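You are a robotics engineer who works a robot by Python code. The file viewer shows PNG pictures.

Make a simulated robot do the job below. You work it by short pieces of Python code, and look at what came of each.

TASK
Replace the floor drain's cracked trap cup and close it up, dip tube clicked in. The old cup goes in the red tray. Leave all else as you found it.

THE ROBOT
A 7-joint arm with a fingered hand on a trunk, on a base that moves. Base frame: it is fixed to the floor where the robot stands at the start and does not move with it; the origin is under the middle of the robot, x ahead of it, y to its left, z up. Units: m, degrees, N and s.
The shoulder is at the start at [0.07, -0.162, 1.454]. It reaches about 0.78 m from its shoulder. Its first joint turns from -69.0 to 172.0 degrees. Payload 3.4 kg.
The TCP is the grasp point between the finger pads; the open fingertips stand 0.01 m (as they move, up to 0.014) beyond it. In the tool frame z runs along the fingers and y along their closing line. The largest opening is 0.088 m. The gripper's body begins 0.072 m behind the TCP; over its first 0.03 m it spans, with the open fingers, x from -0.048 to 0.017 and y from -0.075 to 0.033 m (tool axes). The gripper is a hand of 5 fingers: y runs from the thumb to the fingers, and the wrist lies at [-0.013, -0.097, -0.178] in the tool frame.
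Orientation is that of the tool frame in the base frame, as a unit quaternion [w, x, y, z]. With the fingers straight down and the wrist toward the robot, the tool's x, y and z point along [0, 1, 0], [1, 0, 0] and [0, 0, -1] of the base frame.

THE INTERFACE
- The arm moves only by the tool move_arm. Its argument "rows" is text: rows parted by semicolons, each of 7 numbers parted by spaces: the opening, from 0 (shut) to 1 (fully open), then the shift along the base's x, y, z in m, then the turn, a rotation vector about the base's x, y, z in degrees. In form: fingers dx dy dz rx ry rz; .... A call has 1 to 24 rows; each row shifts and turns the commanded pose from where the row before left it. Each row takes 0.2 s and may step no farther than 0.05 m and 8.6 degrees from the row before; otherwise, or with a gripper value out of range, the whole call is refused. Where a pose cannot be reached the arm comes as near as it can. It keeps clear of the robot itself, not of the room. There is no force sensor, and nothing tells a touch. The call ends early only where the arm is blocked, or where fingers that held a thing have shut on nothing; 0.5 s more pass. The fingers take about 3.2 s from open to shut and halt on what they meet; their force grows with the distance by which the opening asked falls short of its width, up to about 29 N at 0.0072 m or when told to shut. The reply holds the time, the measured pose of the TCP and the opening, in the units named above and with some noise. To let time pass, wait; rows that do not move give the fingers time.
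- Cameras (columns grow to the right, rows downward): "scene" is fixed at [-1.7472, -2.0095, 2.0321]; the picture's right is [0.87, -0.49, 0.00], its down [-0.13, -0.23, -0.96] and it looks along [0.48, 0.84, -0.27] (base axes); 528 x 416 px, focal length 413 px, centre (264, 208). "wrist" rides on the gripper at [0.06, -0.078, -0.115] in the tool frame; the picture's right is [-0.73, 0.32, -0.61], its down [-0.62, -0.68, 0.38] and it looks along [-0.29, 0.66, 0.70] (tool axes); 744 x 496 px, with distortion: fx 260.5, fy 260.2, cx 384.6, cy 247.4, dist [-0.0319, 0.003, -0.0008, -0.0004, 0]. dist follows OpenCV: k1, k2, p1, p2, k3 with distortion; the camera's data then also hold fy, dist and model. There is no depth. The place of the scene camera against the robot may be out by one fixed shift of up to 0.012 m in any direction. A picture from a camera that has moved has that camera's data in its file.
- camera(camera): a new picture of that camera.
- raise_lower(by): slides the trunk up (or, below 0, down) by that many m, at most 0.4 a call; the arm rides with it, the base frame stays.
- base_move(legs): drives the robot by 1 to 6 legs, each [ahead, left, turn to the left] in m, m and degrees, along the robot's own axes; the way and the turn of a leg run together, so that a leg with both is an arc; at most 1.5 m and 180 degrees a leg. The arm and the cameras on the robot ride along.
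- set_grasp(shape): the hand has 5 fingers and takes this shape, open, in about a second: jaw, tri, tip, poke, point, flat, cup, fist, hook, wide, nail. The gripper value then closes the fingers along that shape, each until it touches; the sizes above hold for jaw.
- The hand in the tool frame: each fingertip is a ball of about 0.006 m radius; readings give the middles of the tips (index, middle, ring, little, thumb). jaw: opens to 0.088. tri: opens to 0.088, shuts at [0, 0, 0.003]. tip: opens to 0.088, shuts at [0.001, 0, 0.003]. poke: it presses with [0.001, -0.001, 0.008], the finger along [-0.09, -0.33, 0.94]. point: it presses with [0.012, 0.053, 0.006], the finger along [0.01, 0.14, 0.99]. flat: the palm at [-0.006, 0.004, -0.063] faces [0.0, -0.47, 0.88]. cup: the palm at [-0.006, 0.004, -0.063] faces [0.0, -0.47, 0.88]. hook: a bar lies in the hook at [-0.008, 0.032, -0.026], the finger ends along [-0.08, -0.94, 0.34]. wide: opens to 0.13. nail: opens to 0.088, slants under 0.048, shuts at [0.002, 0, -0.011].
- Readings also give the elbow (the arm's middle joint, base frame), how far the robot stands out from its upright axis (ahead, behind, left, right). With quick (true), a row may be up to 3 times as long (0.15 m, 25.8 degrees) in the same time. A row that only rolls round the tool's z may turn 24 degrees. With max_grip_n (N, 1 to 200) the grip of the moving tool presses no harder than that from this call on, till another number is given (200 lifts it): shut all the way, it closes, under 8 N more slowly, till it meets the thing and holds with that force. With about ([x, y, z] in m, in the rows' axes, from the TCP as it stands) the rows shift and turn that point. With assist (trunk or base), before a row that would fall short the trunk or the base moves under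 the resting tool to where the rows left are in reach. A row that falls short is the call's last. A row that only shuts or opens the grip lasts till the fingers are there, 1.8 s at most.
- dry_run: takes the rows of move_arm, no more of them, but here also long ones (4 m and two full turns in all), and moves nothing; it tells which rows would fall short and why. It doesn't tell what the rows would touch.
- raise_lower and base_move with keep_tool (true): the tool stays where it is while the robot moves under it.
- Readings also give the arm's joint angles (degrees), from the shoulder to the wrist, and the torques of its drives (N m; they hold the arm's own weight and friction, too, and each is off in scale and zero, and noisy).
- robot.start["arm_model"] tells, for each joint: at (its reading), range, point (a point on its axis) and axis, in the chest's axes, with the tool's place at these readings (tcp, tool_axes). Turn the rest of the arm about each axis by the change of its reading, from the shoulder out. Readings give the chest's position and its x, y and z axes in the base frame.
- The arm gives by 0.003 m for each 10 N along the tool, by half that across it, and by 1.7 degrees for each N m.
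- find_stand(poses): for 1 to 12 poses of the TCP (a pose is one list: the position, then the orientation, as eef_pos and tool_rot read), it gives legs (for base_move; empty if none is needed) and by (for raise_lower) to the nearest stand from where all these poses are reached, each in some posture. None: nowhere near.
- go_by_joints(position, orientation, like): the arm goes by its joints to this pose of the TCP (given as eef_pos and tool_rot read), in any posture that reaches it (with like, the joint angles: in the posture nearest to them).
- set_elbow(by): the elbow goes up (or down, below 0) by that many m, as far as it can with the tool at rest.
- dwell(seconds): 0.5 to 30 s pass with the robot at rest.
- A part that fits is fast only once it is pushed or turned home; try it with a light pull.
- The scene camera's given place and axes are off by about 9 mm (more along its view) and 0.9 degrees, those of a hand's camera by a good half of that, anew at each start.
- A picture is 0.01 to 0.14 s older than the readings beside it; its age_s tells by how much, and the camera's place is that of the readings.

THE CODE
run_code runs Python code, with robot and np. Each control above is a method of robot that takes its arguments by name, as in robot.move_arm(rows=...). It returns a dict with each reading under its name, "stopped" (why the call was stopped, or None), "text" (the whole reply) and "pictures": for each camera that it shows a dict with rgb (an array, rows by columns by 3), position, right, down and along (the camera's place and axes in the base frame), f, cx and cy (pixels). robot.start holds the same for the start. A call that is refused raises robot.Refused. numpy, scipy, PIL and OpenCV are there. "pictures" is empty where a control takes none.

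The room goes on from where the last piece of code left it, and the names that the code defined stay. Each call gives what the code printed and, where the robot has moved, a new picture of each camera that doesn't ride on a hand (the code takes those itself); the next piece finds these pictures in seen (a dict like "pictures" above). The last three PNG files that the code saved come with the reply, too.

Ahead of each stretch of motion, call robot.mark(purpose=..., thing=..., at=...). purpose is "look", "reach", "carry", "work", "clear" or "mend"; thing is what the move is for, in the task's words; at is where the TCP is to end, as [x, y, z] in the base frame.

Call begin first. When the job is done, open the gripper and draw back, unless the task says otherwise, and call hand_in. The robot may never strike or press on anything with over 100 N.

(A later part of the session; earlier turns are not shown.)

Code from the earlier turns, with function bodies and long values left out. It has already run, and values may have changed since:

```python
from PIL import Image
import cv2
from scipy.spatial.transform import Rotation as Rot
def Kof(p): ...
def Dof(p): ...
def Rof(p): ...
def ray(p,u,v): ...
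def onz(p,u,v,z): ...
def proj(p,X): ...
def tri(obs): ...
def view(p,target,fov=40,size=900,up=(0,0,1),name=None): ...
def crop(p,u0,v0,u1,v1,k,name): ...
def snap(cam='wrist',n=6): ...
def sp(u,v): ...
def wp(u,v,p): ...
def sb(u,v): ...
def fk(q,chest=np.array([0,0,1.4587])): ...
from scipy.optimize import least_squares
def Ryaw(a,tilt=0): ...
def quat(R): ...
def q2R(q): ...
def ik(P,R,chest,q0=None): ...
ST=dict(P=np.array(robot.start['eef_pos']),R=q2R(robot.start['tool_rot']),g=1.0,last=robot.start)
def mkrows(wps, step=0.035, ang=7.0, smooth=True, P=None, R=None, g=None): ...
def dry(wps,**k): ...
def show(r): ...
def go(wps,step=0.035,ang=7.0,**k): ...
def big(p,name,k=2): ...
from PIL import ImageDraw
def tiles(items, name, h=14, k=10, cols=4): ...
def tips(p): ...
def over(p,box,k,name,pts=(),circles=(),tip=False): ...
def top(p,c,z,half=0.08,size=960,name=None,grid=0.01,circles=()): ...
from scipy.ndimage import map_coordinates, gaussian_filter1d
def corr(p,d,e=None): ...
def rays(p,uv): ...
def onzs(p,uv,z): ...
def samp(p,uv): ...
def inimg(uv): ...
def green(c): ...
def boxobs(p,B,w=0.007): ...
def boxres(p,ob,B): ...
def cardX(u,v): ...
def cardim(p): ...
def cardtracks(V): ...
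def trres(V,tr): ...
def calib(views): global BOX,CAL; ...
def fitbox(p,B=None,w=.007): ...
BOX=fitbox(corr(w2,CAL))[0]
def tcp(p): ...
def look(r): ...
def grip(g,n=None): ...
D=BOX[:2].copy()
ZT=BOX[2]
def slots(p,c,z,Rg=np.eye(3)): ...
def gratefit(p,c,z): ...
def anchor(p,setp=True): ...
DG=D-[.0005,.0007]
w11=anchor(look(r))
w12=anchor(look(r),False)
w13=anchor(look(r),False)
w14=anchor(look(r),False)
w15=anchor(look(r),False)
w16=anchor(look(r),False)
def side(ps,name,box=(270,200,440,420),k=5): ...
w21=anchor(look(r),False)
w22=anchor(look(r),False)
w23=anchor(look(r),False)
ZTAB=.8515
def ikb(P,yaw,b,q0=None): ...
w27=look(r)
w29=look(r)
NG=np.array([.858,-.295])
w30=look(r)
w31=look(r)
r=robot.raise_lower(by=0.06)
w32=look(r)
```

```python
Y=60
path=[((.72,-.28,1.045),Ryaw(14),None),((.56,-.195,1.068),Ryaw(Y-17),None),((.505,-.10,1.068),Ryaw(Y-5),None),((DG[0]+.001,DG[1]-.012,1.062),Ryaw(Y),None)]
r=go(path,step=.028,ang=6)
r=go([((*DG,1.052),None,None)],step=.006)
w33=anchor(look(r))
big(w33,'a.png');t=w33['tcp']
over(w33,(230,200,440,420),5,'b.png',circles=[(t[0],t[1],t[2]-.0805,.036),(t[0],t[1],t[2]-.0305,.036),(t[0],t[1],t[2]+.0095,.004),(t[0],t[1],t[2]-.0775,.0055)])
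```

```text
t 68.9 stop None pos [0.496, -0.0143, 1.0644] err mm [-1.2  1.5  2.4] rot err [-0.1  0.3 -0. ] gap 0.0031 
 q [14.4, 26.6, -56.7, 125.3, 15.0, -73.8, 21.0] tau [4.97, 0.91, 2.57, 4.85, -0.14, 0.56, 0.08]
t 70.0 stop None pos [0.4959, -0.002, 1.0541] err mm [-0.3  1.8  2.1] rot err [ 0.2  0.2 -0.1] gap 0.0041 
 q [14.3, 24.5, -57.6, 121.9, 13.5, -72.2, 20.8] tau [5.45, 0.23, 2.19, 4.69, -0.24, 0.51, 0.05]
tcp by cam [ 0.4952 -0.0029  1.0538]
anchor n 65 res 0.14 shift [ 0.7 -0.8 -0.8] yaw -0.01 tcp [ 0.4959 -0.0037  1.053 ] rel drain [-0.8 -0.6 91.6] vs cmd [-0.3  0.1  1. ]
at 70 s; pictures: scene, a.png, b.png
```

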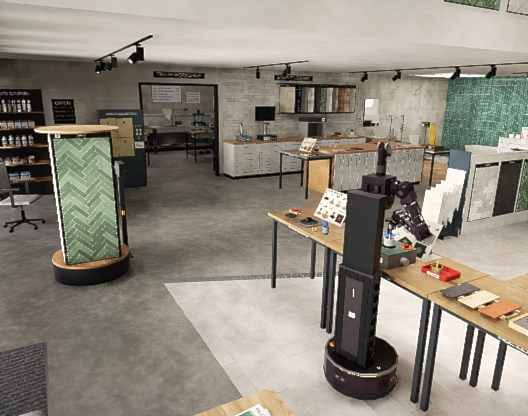

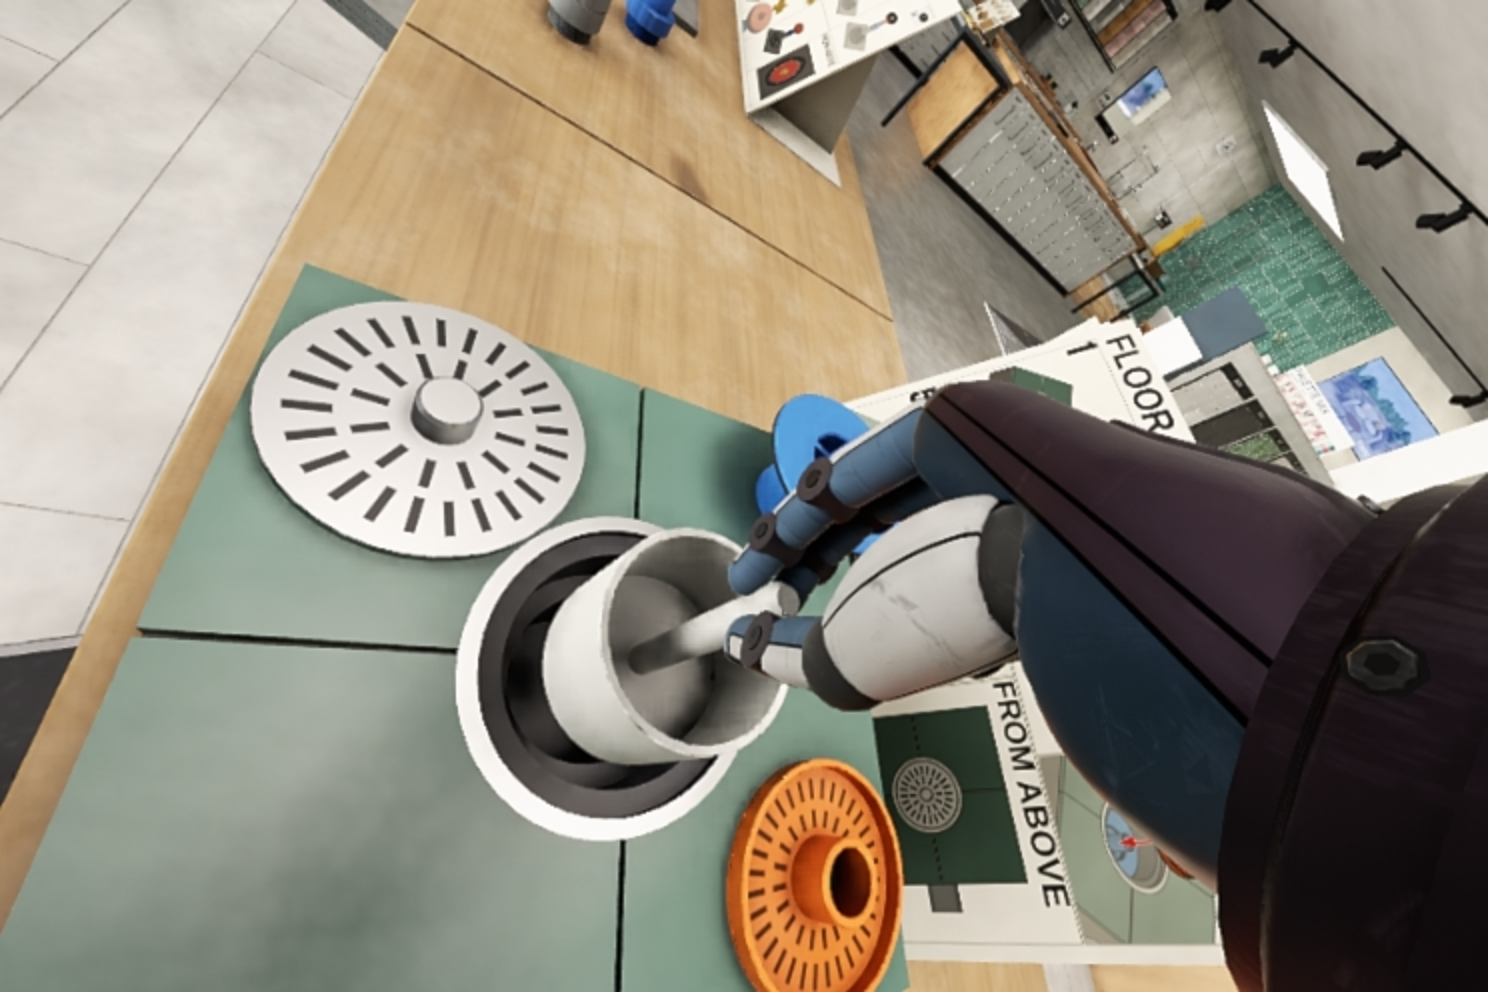

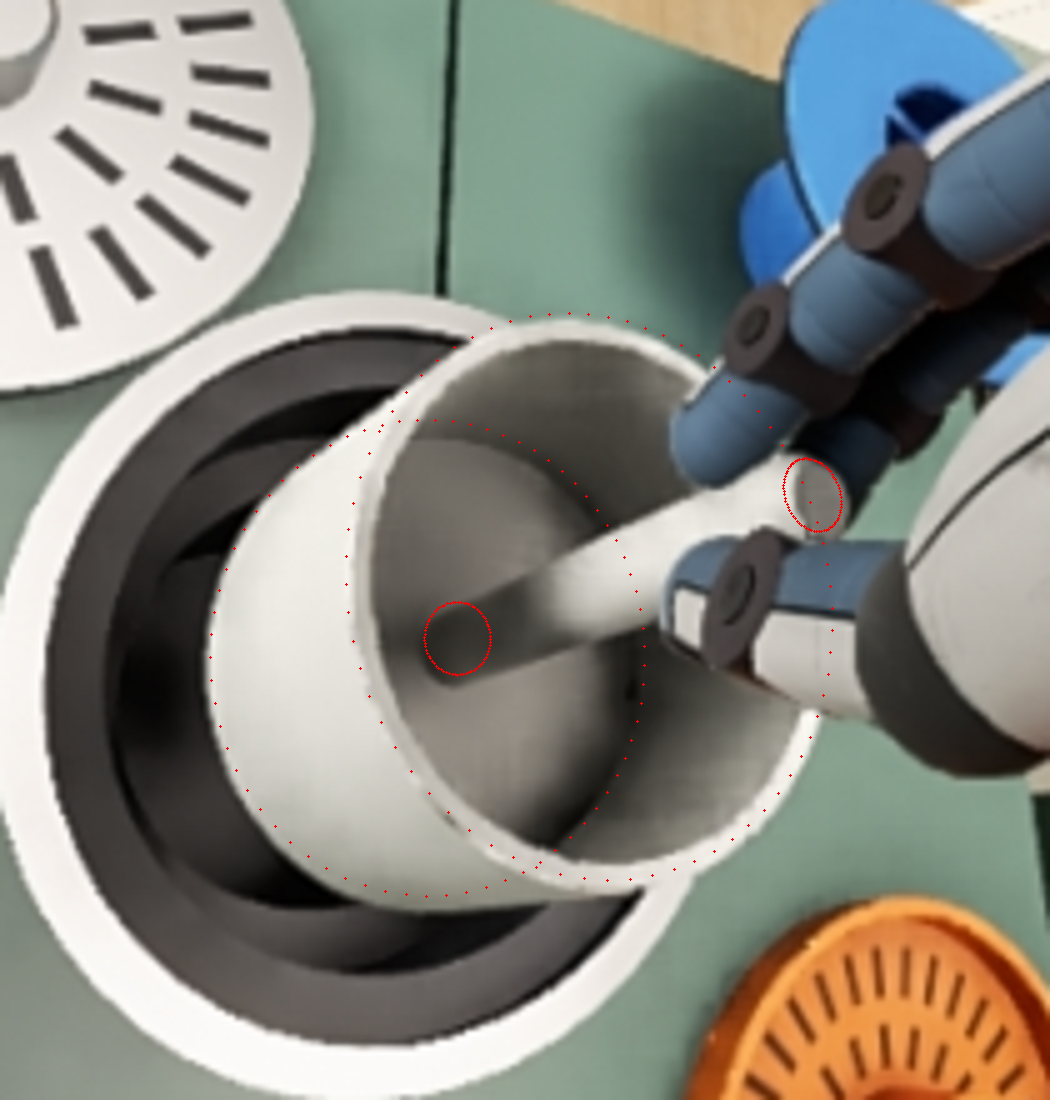

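```python
def circ3(x,z,rad,a):
    M=np.c_[rad*np.cos(a),rad*np.sin(a),z+0*a]; return x[:3]+Rot.from_rotvec([x[3],x[4],0]).apply(M)
FING=[np.array([(362,284),(376,255),(400,228),(470,190),(744,190),(744,496),(520,400),(430,362),(400,352),(372,342),(360,328),(362,306),(385,302),(366,298)])]
def edges(p,x,circs,w=3.,mask=FING):
    out=[];a0=np.arctan2(*(p['position']-x[:3])[[1,0]])
    for ci,(z,rad,arcs,sg,chan) in enumerate(circs):
        for lo,hi in arcs:
            a=a0+np.radians(np.arange(lo,hi,4 if rad>.015 else 12));uv=proj(p,circ3(x,z,rad,a));tg=proj(p,circ3(x,z,rad,a+.01))-uv
            n=np.c_[tg[:,1],-tg[:,0]];n/=np.linalg.norm(n,axis=1)[:,None];n*=np.sign(((proj(p,circ3(x,z,rad*1.01,a))-uv)*n).sum(1))[:,None]
            s=np.arange(-w,w+.01,.25)
            for ai,u,ni in zip(a,uv,n):
                if not inimg(u[None]): continue
                if rad>.015 and any(cv2.pointPolygonTest(m.astype(np.float32),(float(u[0]),float(u[1])),True)>-3 for m in mask): continue
                col=samp(p,u+s[:,None]*ni);g=gaussian_filter1d(col,2,axis=0,order=1,mode='nearest')
                d=np.linalg.norm(g,axis=1) if sg==0 else sg*(g@np.array(chan));j=d.argmax()
                if j<2 or j>len(s)-3 or d[j]<.8: continue
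                out.append((ci,ai,u+(s[j]+.125*(d[j-1]-d[j+1])/(d[j-1]-2*d[j]+d[j+1]))*ni,ni))
    return out
def eres(p,x,circs,E):
    z=np.array([circs[e[0]][0] for e in E]);rad=np.array([circs[e[0]][1] for e in E]);a=np.array([e[1] for e in E])
    return ((proj(p,circ3(x,z,rad,a))-np.array([e[2] for e in E]))*np.array([e[3] for e in E])).sum(1)
def fitrev(p,x0,circs,free=(0,1,2,3,4),ws=(4,2.5,2),name=None,box=(230,200,440,420),mask=FING):
    x=np.r_[x0,np.zeros(5-len(x0))];free=list(free)
    for w in ws:
        E=edges(p,x,circs,w,mask)
        def f(y): xx=x.copy();xx[free]=y;return eres(p,xx,circs,E)
        s=least_squares(f,x[free],loss='cauchy',f_scale=.4,x_scale=1e-3);x[free]=s.x
    ci=np.array([e[0] for e in E])
    print('fit',x[:3].round(4),'rel drain',((x[:3]-BOX[:3])*1e3).round(1),'tilt',np.degrees(x[3:]).round(2),[(int((ci==i).sum()),round(float(np.median(abs(s.fun[ci==i]))),2)) for i in np.unique(ci)])
    if name:
        k=5;im=Image.fromarray(p['rgb'][box[1]:box[3],box[0]:box[2]]).resize(((box[2]-box[0])*k,(box[3]-box[1])*k),Image.BICUBIC);d=ImageDraw.Draw(im)
        for e,rs in zip(E,s.fun):
            for uv,c in ((e[2],'yellow'),(e[2]+rs*e[3],'red')):
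                u,v=(uv-box[:2]+.5)*k-.5;d.ellipse([u-1,v-1,u+1,v+1],fill=c)
        im.save(name)
    return x
LUM=(.33,.33,.33)
def fitdim(views,xs,c,fixr=False):
    c=list(c)
    for w in (3,2,1.5):
        Es=[edges(p,x,[c],w) for p,x in zip(views,xs)]
        s=least_squares(lambda y:np.concatenate([eres(p,x,[(y[0],c[1] if fixr else y[1])],E) for p,x,E in zip(views,xs,Es) if E]),c[:2],loss='cauchy',f_scale=.4,x_scale=1e-3);c[:2]=s.x
    print('dim',np.round(np.array(c[:2])*1e3,2),len(s.fun),np.median(abs(s.fun)).round(2));return tuple(c)
X0=np.r_[BOX[:3],0,0]
L1=fitdim([w22,w12,w33],[X0]*3,(-.006,.0465,[(0,360)],1,LUM))
L2=fitdim([w22,w23],[X0]*2,(-.038,.0465,[(85,275)],-1,LUM))
L3=fitdim([w22,w23],[X0]*2,(-.038,.0375,[(100,260)],1,LUM))
CUP=[(.05,.0335,[(40,320)],1,LUM),(0,.036,[(-65,65)],0,LUM),(.09,.004,[(0,360)],0,LUM),(.003,.0058,[(-80,80)],1,LUM),(.05,.036,[(80,280)],0,LUM)]
xa=fitrev(w29,[.8585,-.2952,ZTAB],CUP,name='a.png')
xb=fitrev(w30,[.8585,-.2952,ZTAB],CUP)
t=w33['tcp'];b=onz(w33,230+453/5-.4,200+649/5-.4,t[2]-.0775)-[0,0,.003];print(b-t)
xc=fitrev(w33,[*b,(b-t)[1]/.08,-(b-t)[0]/.08],CUP,name='b.png')
```

```text
dim [-6.35 46.89] 187 0.13
dim [-38.24  47.02] 37 0.08
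dim [-38.23  37.37] 24 0.09
fit [ 0.8586 -0.2957  0.8505] rel drain [ 361.8 -292.6 -110.9] tilt [-0.12  0.22] [(69, 0.31), (33, 0.16), (28, 0.17), (14, 0.16), (46, 0.22)]
fit [ 0.8592 -0.2961  0.8515] rel drain [ 362.5 -293.  -109.9] tilt [-0.26 -0.25] [(38, 0.12), (33, 0.16), (30, 0.35), (14, 0.26), (18, 0.44)]
[-0.0008642  -0.00163006 -0.0805    ]
fit [ 0.4951 -0.0053  0.9725] rel drain [-1.7 -2.2 11.1] tilt [-0.79  1.23] [(42, 0.38), (33, 0.19), (29, 0.16), (14, 0.22), (22, 0.18)]
at 70 s; pictures: a.png, b.png
```

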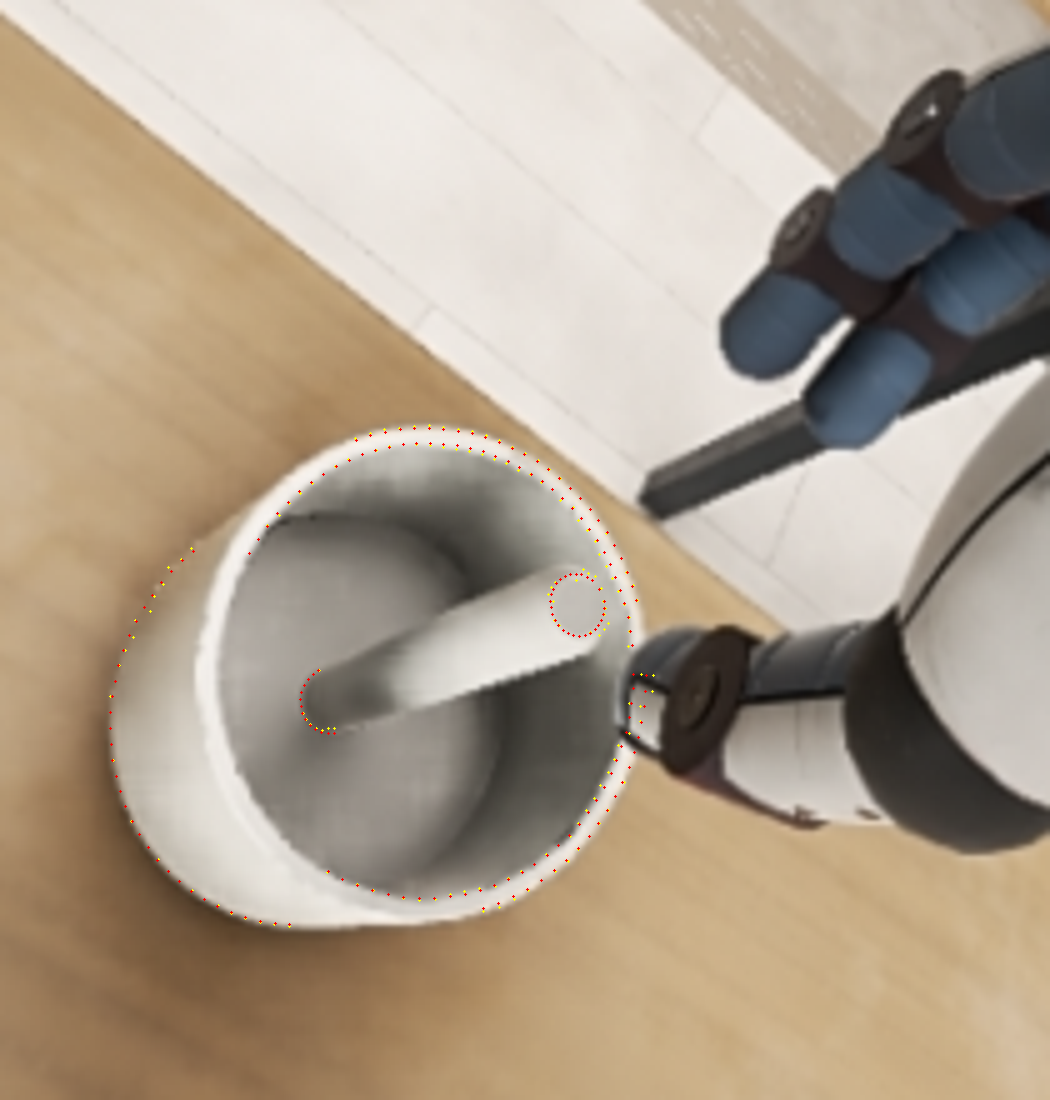

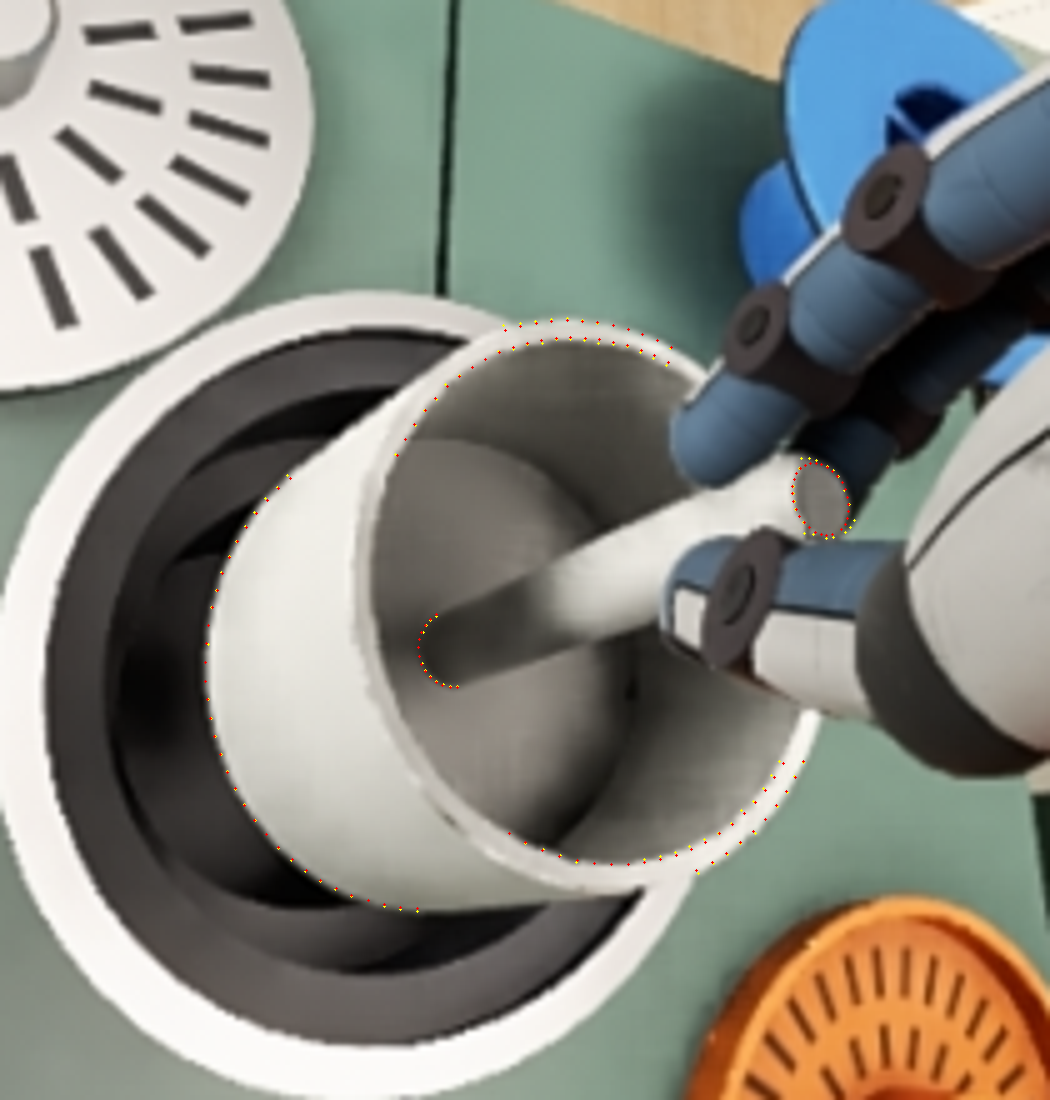

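```python
def aim(p,x,zrel,gain=1.,xy=None):
    dR=Rot.from_rotvec([-x[3]*gain,-x[4]*gain,0]).as_matrix()
    return np.r_[BOX[:2] if xy is None else xy,ZT+zrel]+dR@(p['tcp']-x[:3]),dR@ST['R']
P,R=aim(w33,xc,-.033)
r=go([(P+[0,0,.028],R,None),(P,None,None)],step=.009)
w34=anchor(look(r))
xd=fitrev(w34,[*D,ZT-.033],[CUP[i] for i in (0,2,3,4)],name='a.png')
```

```text
t 71.3 stop None pos [0.4936, -0.0024, 1.009] err mm [-2.2  0.2  0.2] rot err [ 0.1  0.5 -0. ] gap 0.0041 
 q [11.1, 24.5, -58.8, 114.2, 9.8, -62.0, 19.9] tau [4.6, 0.53, 2.07, 4.81, -0.25, 0.54, 0.06]
tcp by cam [ 0.4947 -0.0036  1.0096]
anchor n 69 res 0.31 shift [ 0.4  0.2 -0.3] yaw -0.06 tcp [ 0.4951 -0.0034  1.0093] rel drain [-1.6 -0.3 47.9] vs cmd [-0.8 -0.8  0.5]
fit [ 0.4958 -0.0039  0.9287] rel drain [ -0.9  -0.8 -32.7] tilt [-0.07  0.08] [(42, 0.28), (29, 0.2), (14, 0.16), (22, 0.32)]
at 71 s; pictures: scene, a.png
```

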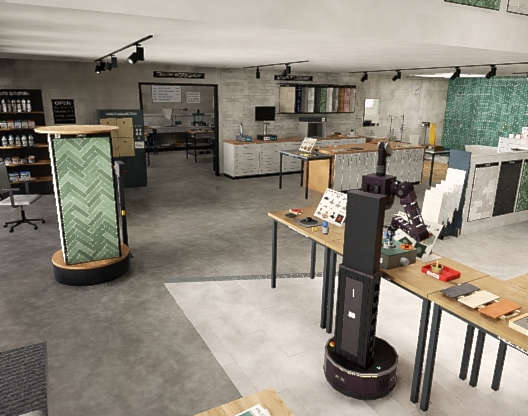

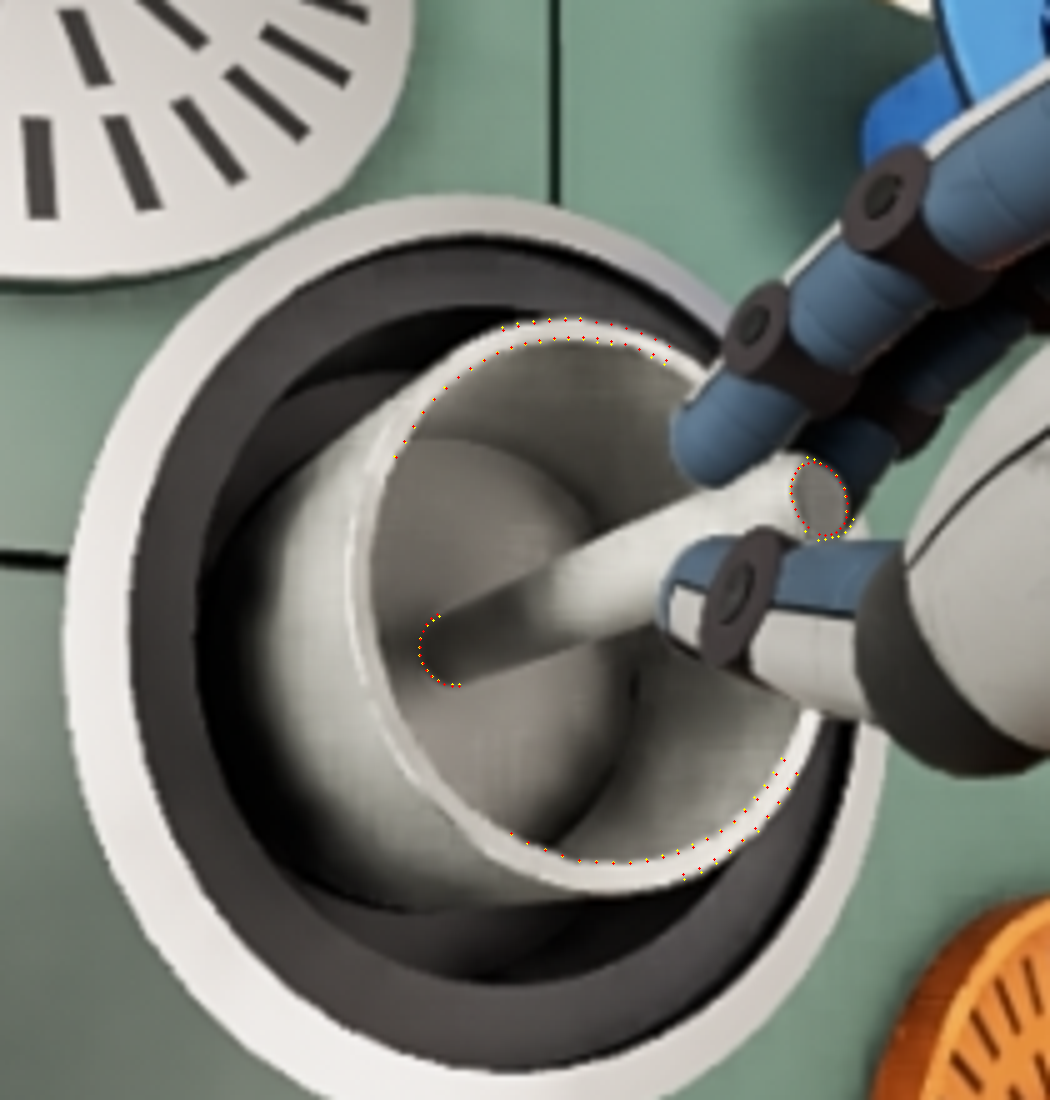

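```python
CUP2=[CUP[i] for i in (0,2,3,4)]
P,R=aim(w34,xd,-.043,0)
r=go([(P+[0,0,.0075],None,None),(P,None,None)],step=.003)
w35=anchor(look(r),False)
xe=fitrev(w35,w35['tcp']+xd[:3]-w34['tcp'],CUP2,name='a.png')
if xe[2]-ZT<-.041:
    ST['P']=w35['tcp'].copy();P,R=aim(w35,xe,-.0995,0)
    r=go([(P+[0,0,.012],None,None),(P+[0,0,.006],None,None),(P,None,None)],step=.006)
    w36=anchor(look(r),False)
    xf=fitrev(w36,w36['tcp']+xd[:3]-w34['tcp'],[CUP[i] for i in (0,2,4)],name='b.png')
xo=fitrev(w22,[*D,ZT-.0995],[(.05,.0335,[(75,285)],1,LUM),(.05,.036,[(80,280)],-1,LUM),CUP[3]],name='c.png')
```

```text
t 72.4 stop None pos [0.4961, -0.0031, 0.9989] err mm [ 0.1 -0.5 -0.1] rot err [-0.2  0.5 -0.1] gap 0.0037 
 q [11.5, 24.6, -59.9, 111.8, 9.3, -59.6, 20.6] tau [5.48, 0.48, 1.87, 4.61, -0.21, 0.57, 0.08]
tcp by cam [ 0.4952 -0.0021  0.9985]
anchor n 68 res 0.16 shift [ 1.1 -0.9 -0.4] yaw -0.05 tcp [ 0.4964 -0.003   0.9981] rel drain [-0.3  0.1 36.7] vs cmd [ 0.4 -0.4 -0.9]
fit [ 0.4974 -0.003   0.9175] rel drain [  0.7   0.1 -43.9] tilt [ 0.04 -0.33] [(42, 0.35), (30, 0.14), (13, 0.09), (22, 0.36)]
t 74.8 stop None pos [0.4953, -0.0018, 0.9447] err mm [-0.4  1.3  2.2] rot err [0.  0.3 0.1] gap 0.0046 
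 q [9.7, 22.4, -60.8, 99.8, 7.0, -48.6, 19.7] tau [4.27, -0.38, 1.62, 4.65, -0.16, 0.34, 0.07]
tcp by cam [ 0.4959 -0.002   0.9429]
anchor n 56 res 0.32 shift [-0.2 -0.1  0.8] yaw 0.04 tcp [ 0.4957 -0.0021  0.9437] rel drain [ -1.    0.9 -17.6] vs cmd [0.  0.9 1.3]
fit [ 0.4975 -0.0023  0.8627] rel drain [  0.8   0.8 -98.7] tilt [-0.12 -0.4 ] [(35, 0.48), (30, 0.16), (22, 0.23)]
fit [ 0.497  -0.0029  0.8628] rel drain [  0.3   0.1 -98.5] tilt [ 0.01 -0.3 ] [(36, 0.56), (33, 0.26), (14, 0.11)]
at 75 s; pictures: scene, a.png, b.png, c.png
```

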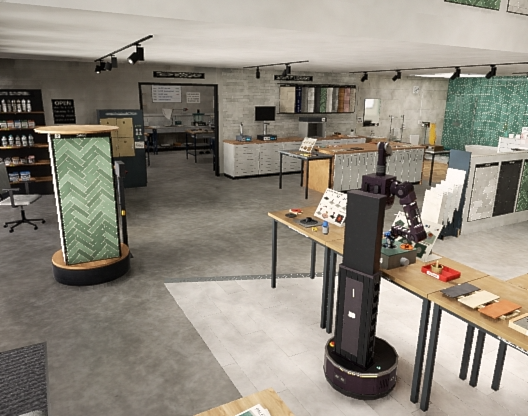

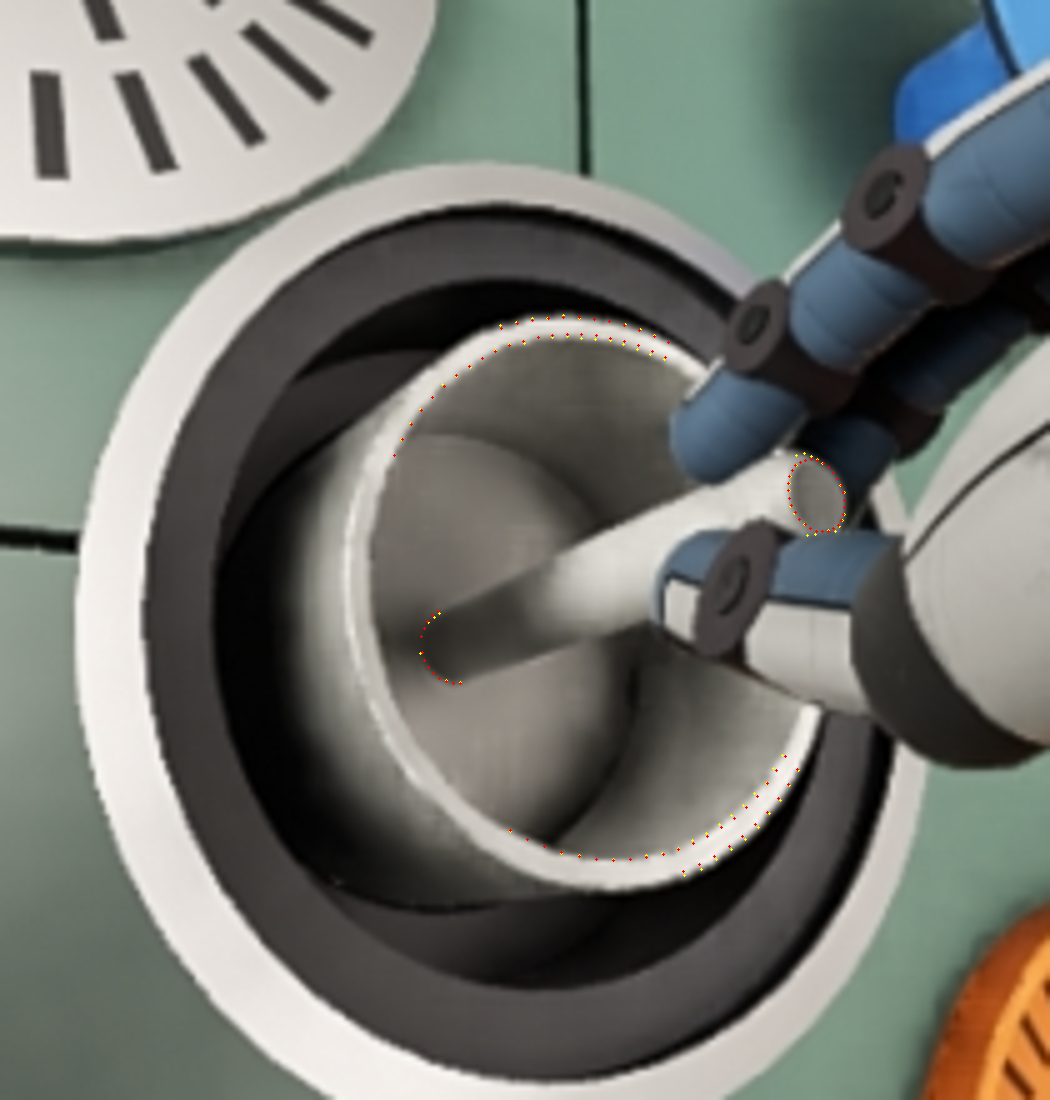

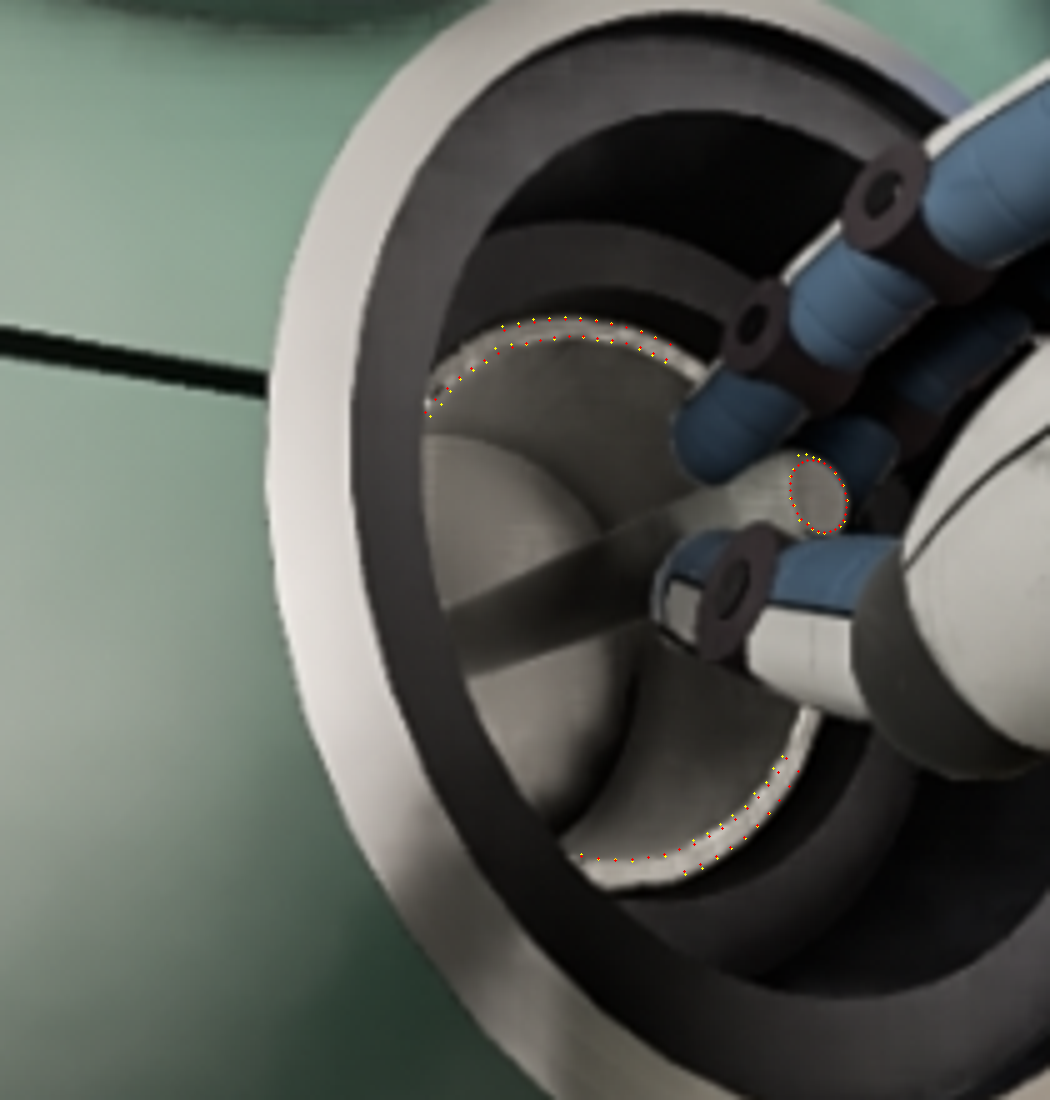

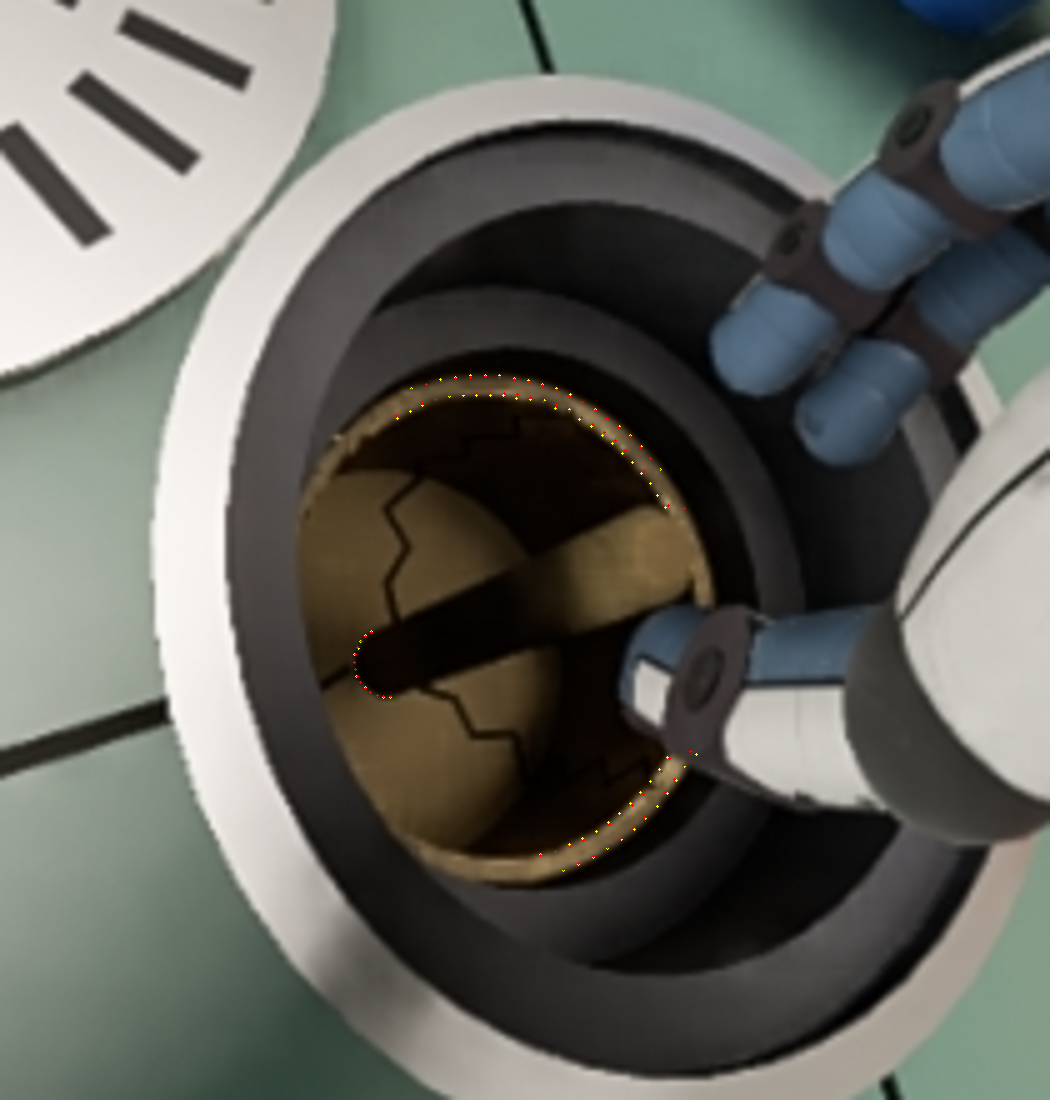

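```python
robot.mark(purpose='clear',thing='new trap cup',at=[*DG,.98])
r=grip(.30)
r=go([((*DG,.98),Ryaw(60),.34)],step=.013)
w37=anchor(look(r),False)
xg=fitrev(w37,[*D,ZT-.0987],CUP2,name='a.png')
BLUE=(-1,0,1)
TUBE=[(0,.046,[(80,280)],-1,BLUE),(0,.022,[(-100,100)],1,BLUE),(.0232,.0075,[(0,360)],1,LUM),(.0232,.011,[(100,260)],0,LUM)]
T_AT=np.array([.5935,.0877])
robot.mark(purpose='reach',thing='dip tube',at=[*T_AT,1.022])
path=[((.515,.015,1.035),None,.38),((.56,.056,1.056),None,.42),((*T_AT,1.055),None,.42),((*T_AT,1.047),None,.42)]
if 'every row' in dry(path,step=.025):
    r=go(path,step=.025)
    w38=anchor(look(r),False)
    top(w38,T_AT,ZT+.046,name='b.png',half=.06)
    xt=fitrev(w38,[*T_AT,ZT+.046],TUBE,name='c.png')
```

```text
t 76.4 stop None pos [0.4952, -0.0018, 0.9447] err mm [-0.5  1.3  2.2] rot err [ 0.1  0.4 -0.2] gap 0.0274 
 q [9.7, 22.4, -60.8, 99.8, 7.0, -48.6, 19.7] tau [4.83, -0.04, 1.78, 4.62, -0.15, 0.44, 0.04]
 tips [[0.0082, 0.0191, 0.0028], [-0.0074, 0.0205, 0.0031], [0.0003, -0.0199, 0.0027]]
t 77.4 stop None pos [0.4962, -0.0016, 0.9804] err mm [-0.   2.2  0.4] rot err [ 0.1  0.2 -0.1] gap 0.0295 
 q [11.3, 23.7, -59.9, 107.8, 10.1, -57.3, 19.7] tau [5.24, -0.39, 1.82, 4.55, -0.15, 0.37, 0.05]
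tcp by cam [ 0.4966 -0.0021  0.9804]
anchor n 64 res 0.33 shift [ 0.4 -0.7  0.3] yaw -0.11 tcp [ 0.497  -0.0027  0.9807] rel drain [ 0.3  0.3 19.3] vs cmd [0.8 1.  0.7]
fit [ 0.4965 -0.0025  0.8633] rel drain [ -0.3   0.6 -98.1] tilt [-0.06 -0.42] [(49, 0.54), (30, 0.65), (14, 0.15), (36, 0.22)]
8 every row is in reach
t 79.5 stop None pos [0.5937, 0.0905, 1.0477] err mm [0.2 2.8 0.7] rot err [-0.1  0.4 -0. ] gap 0.0362 
 q [33.3, 10.6, -60.6, 91.4, 24.0, -63.5, 17.2] tau [8.95, -1.64, 3.25, 4.47, -0.23, 0.54, 0.04]
tcp by cam [0.5935 0.0888 1.0469]
anchor n 36 res 0.18 shift [ 0.2  0.9 -0.8] yaw -0.02 tcp [0.5937 0.0897 1.0461] rel drain [97.  92.8 84.8] vs cmd [ 0.2  2.  -0.9]
fit [0.5952 0.0887 1.0056] rel drain [98.4 91.8 44.2] tilt [-0.18 -1.64] [(22, 0.48), (48, 0.24), (30, 0.45), (14, 0.39)]
at 80 s; pictures: scene, a.png, b.png, c.png
```

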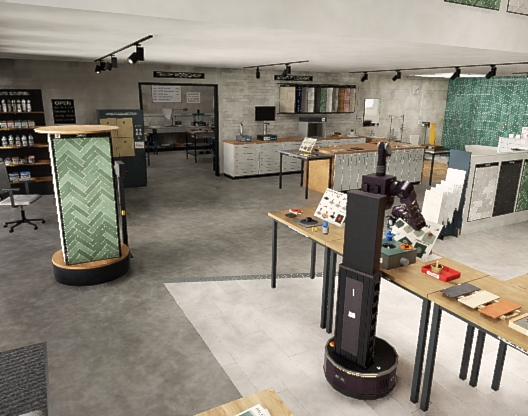

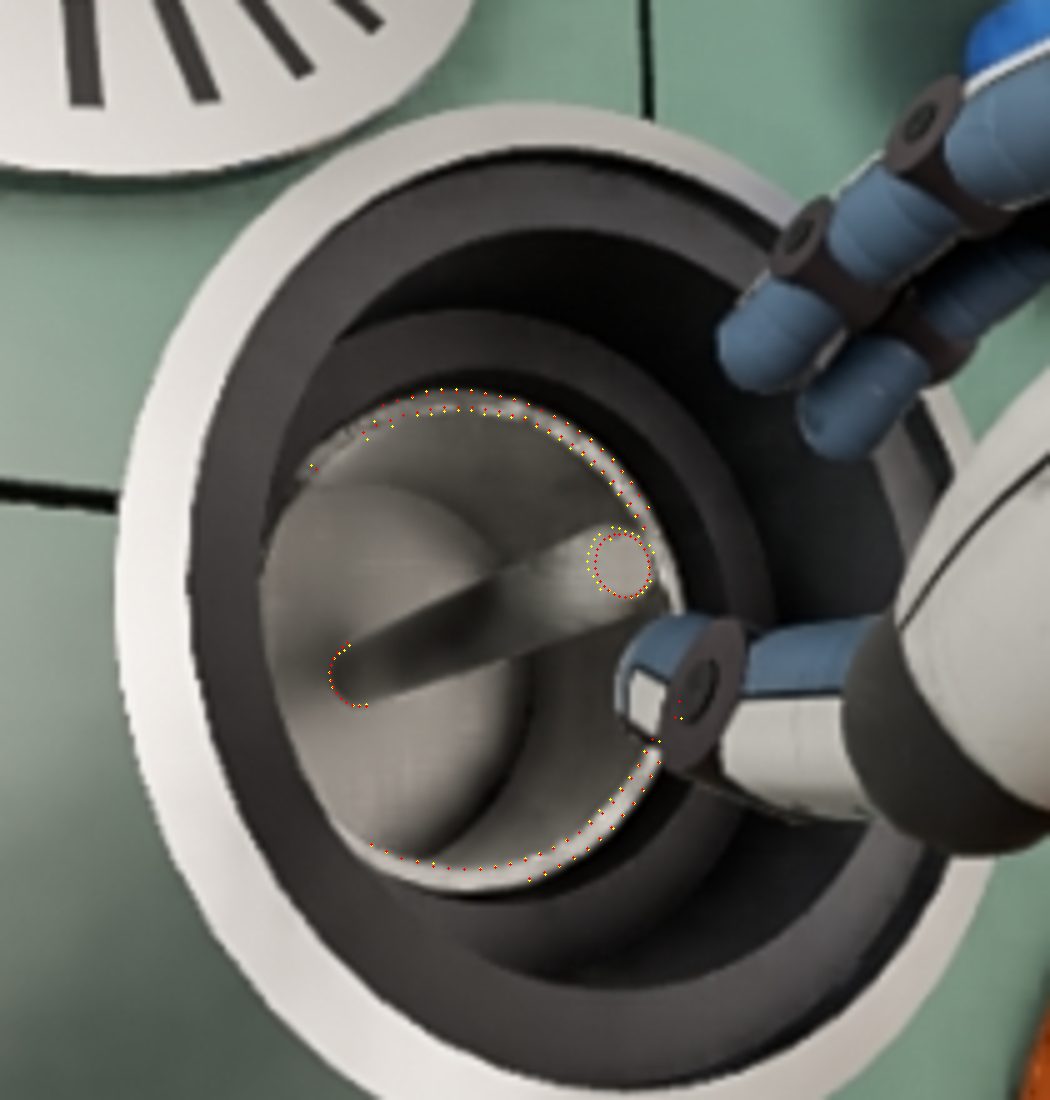

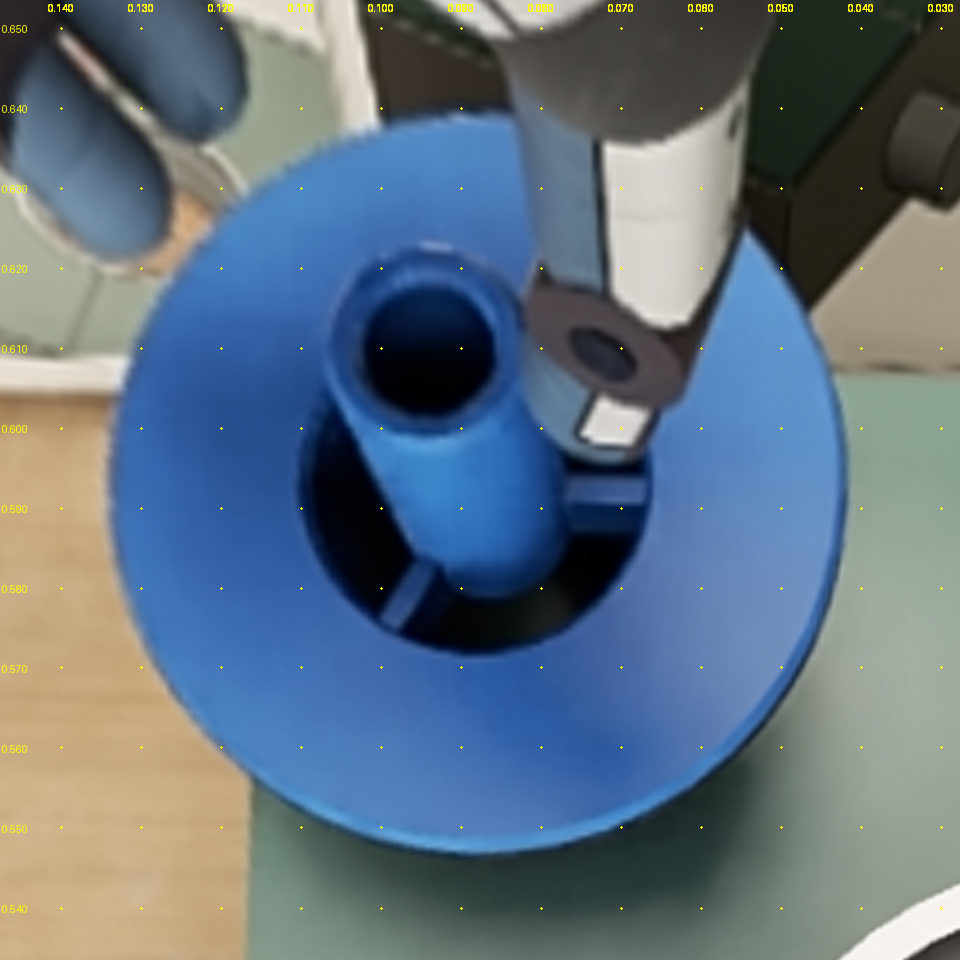

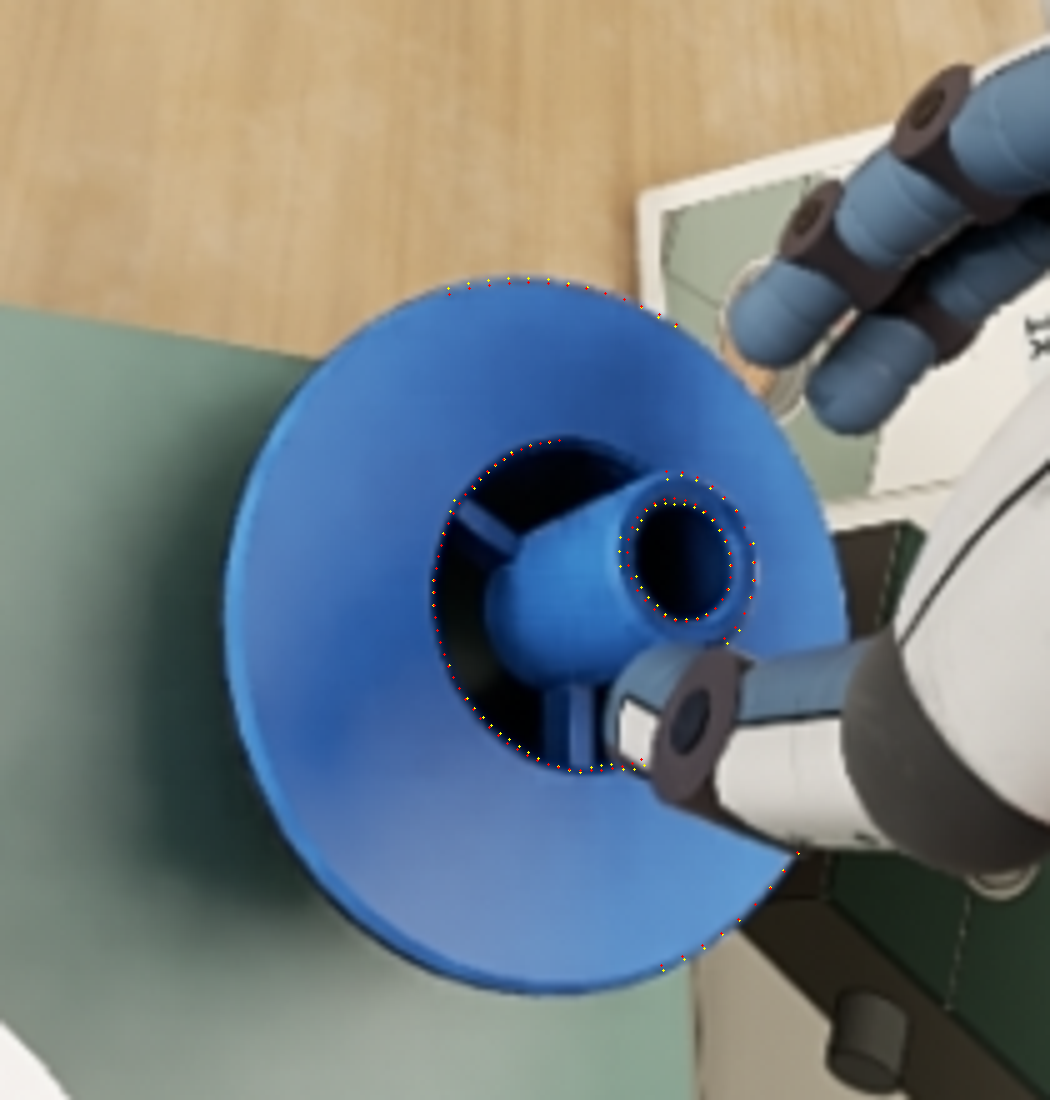

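```python
def joint(groups,xs,circs,fixz=0):
    xs=[np.r_[x[:3],0,0] for x in xs];circs=[list(c) for c in circs]
    for w in (3,2,1.5):
        Es=[[edges(p,x,circs,w) for p in g] for g,x in zip(groups,xs)]
        def un(y):
            X=[np.r_[y[3*i:3*i+3],0,0] for i in range(len(xs))];d=y[3*len(xs):].reshape(-1,2);return X,d
        def f(y):
            X,d=un(y);return np.r_[np.concatenate([eres(p,x,d,E) for g,x,Eg in zip(groups,X,Es) for p,E in zip(g,Eg)]),(d[fixz,0]-circs[fixz][0])*1e4]
        s=least_squares(f,np.r_[np.concatenate([x[:3] for x in xs]),np.array([c[:2] for c in circs]).ravel()],loss='cauchy',f_scale=.4,x_scale=1e-3)
        xs,d=un(s.x)
        for c,dd in zip(circs,d): c[:2]=dd
    print([((x[:3]-BOX[:3])*1e3).round(1) for x in xs],(d*1e3).round(2).tolist(),np.median(abs(s.fun)).round(2));return xs,circs
TUBE0=[(0,.046,[(80,280)],-1,BLUE),(0,.022,[(-100,100)],1,BLUE),(.0232,.007,[(-100,100)],1,BLUE),(-.001,.046,[(-70,70)],-1,BLUE)]
xs,TUBE=joint([[w11,w12,w13,w14,w15],[w21,w38]],[np.r_[D,ZT-.034],np.r_[T_AT,ZT+.046]],TUBE0)
xt=fitrev(w38,xs[1],TUBE,name='a.png')
fitrev(w21,xs[1],TUBE)
for p in (w14,w15,w16): fitrev(p,xs[0],TUBE[:3],name='b.png')
print(xs[1])
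```

```text
[array([ -0.1,   0.2, -34. ]), array([96.2, 91.2, 46.8])] [[0.0, 45.9], [-0.33, 20.85], [23.31, 6.75], [-0.7, 45.94]] 0.17
fit [0.5927 0.0879 1.0082] rel drain [95.9 91.  46.8] tilt [-0.4   0.41] [(23, 0.05), (48, 0.3), (17, 0.41), (35, 0.11)]
fit [0.5929 0.0882 1.0083] rel drain [96.2 91.3 46.9] tilt [-0.34  0.07] [(22, 0.07), (44, 0.27), (17, 0.23), (35, 0.11)]
fit [ 0.4964 -0.0029  0.9277] rel drain [ -0.3   0.2 -33.7] tilt [ 0.07 -0.01] [(21, 0.08), (46, 0.31), (17, 0.13)]
fit [ 0.4965 -0.0029  0.9278] rel drain [ -0.2   0.2 -33.6] tilt [-0.19 -0.15] [(19, 0.12), (36, 0.29), (17, 0.19)]
fit [ 0.4961 -0.0029  0.928 ] rel drain [ -0.6   0.2 -33.3] tilt [-0.1   0.39] [(21, 0.14), (44, 0.4), (17, 0.1)]
[0.59288235 0.08810131 1.00815676 0.         0.        ]
at 80 s; pictures: a.png, b.png
```

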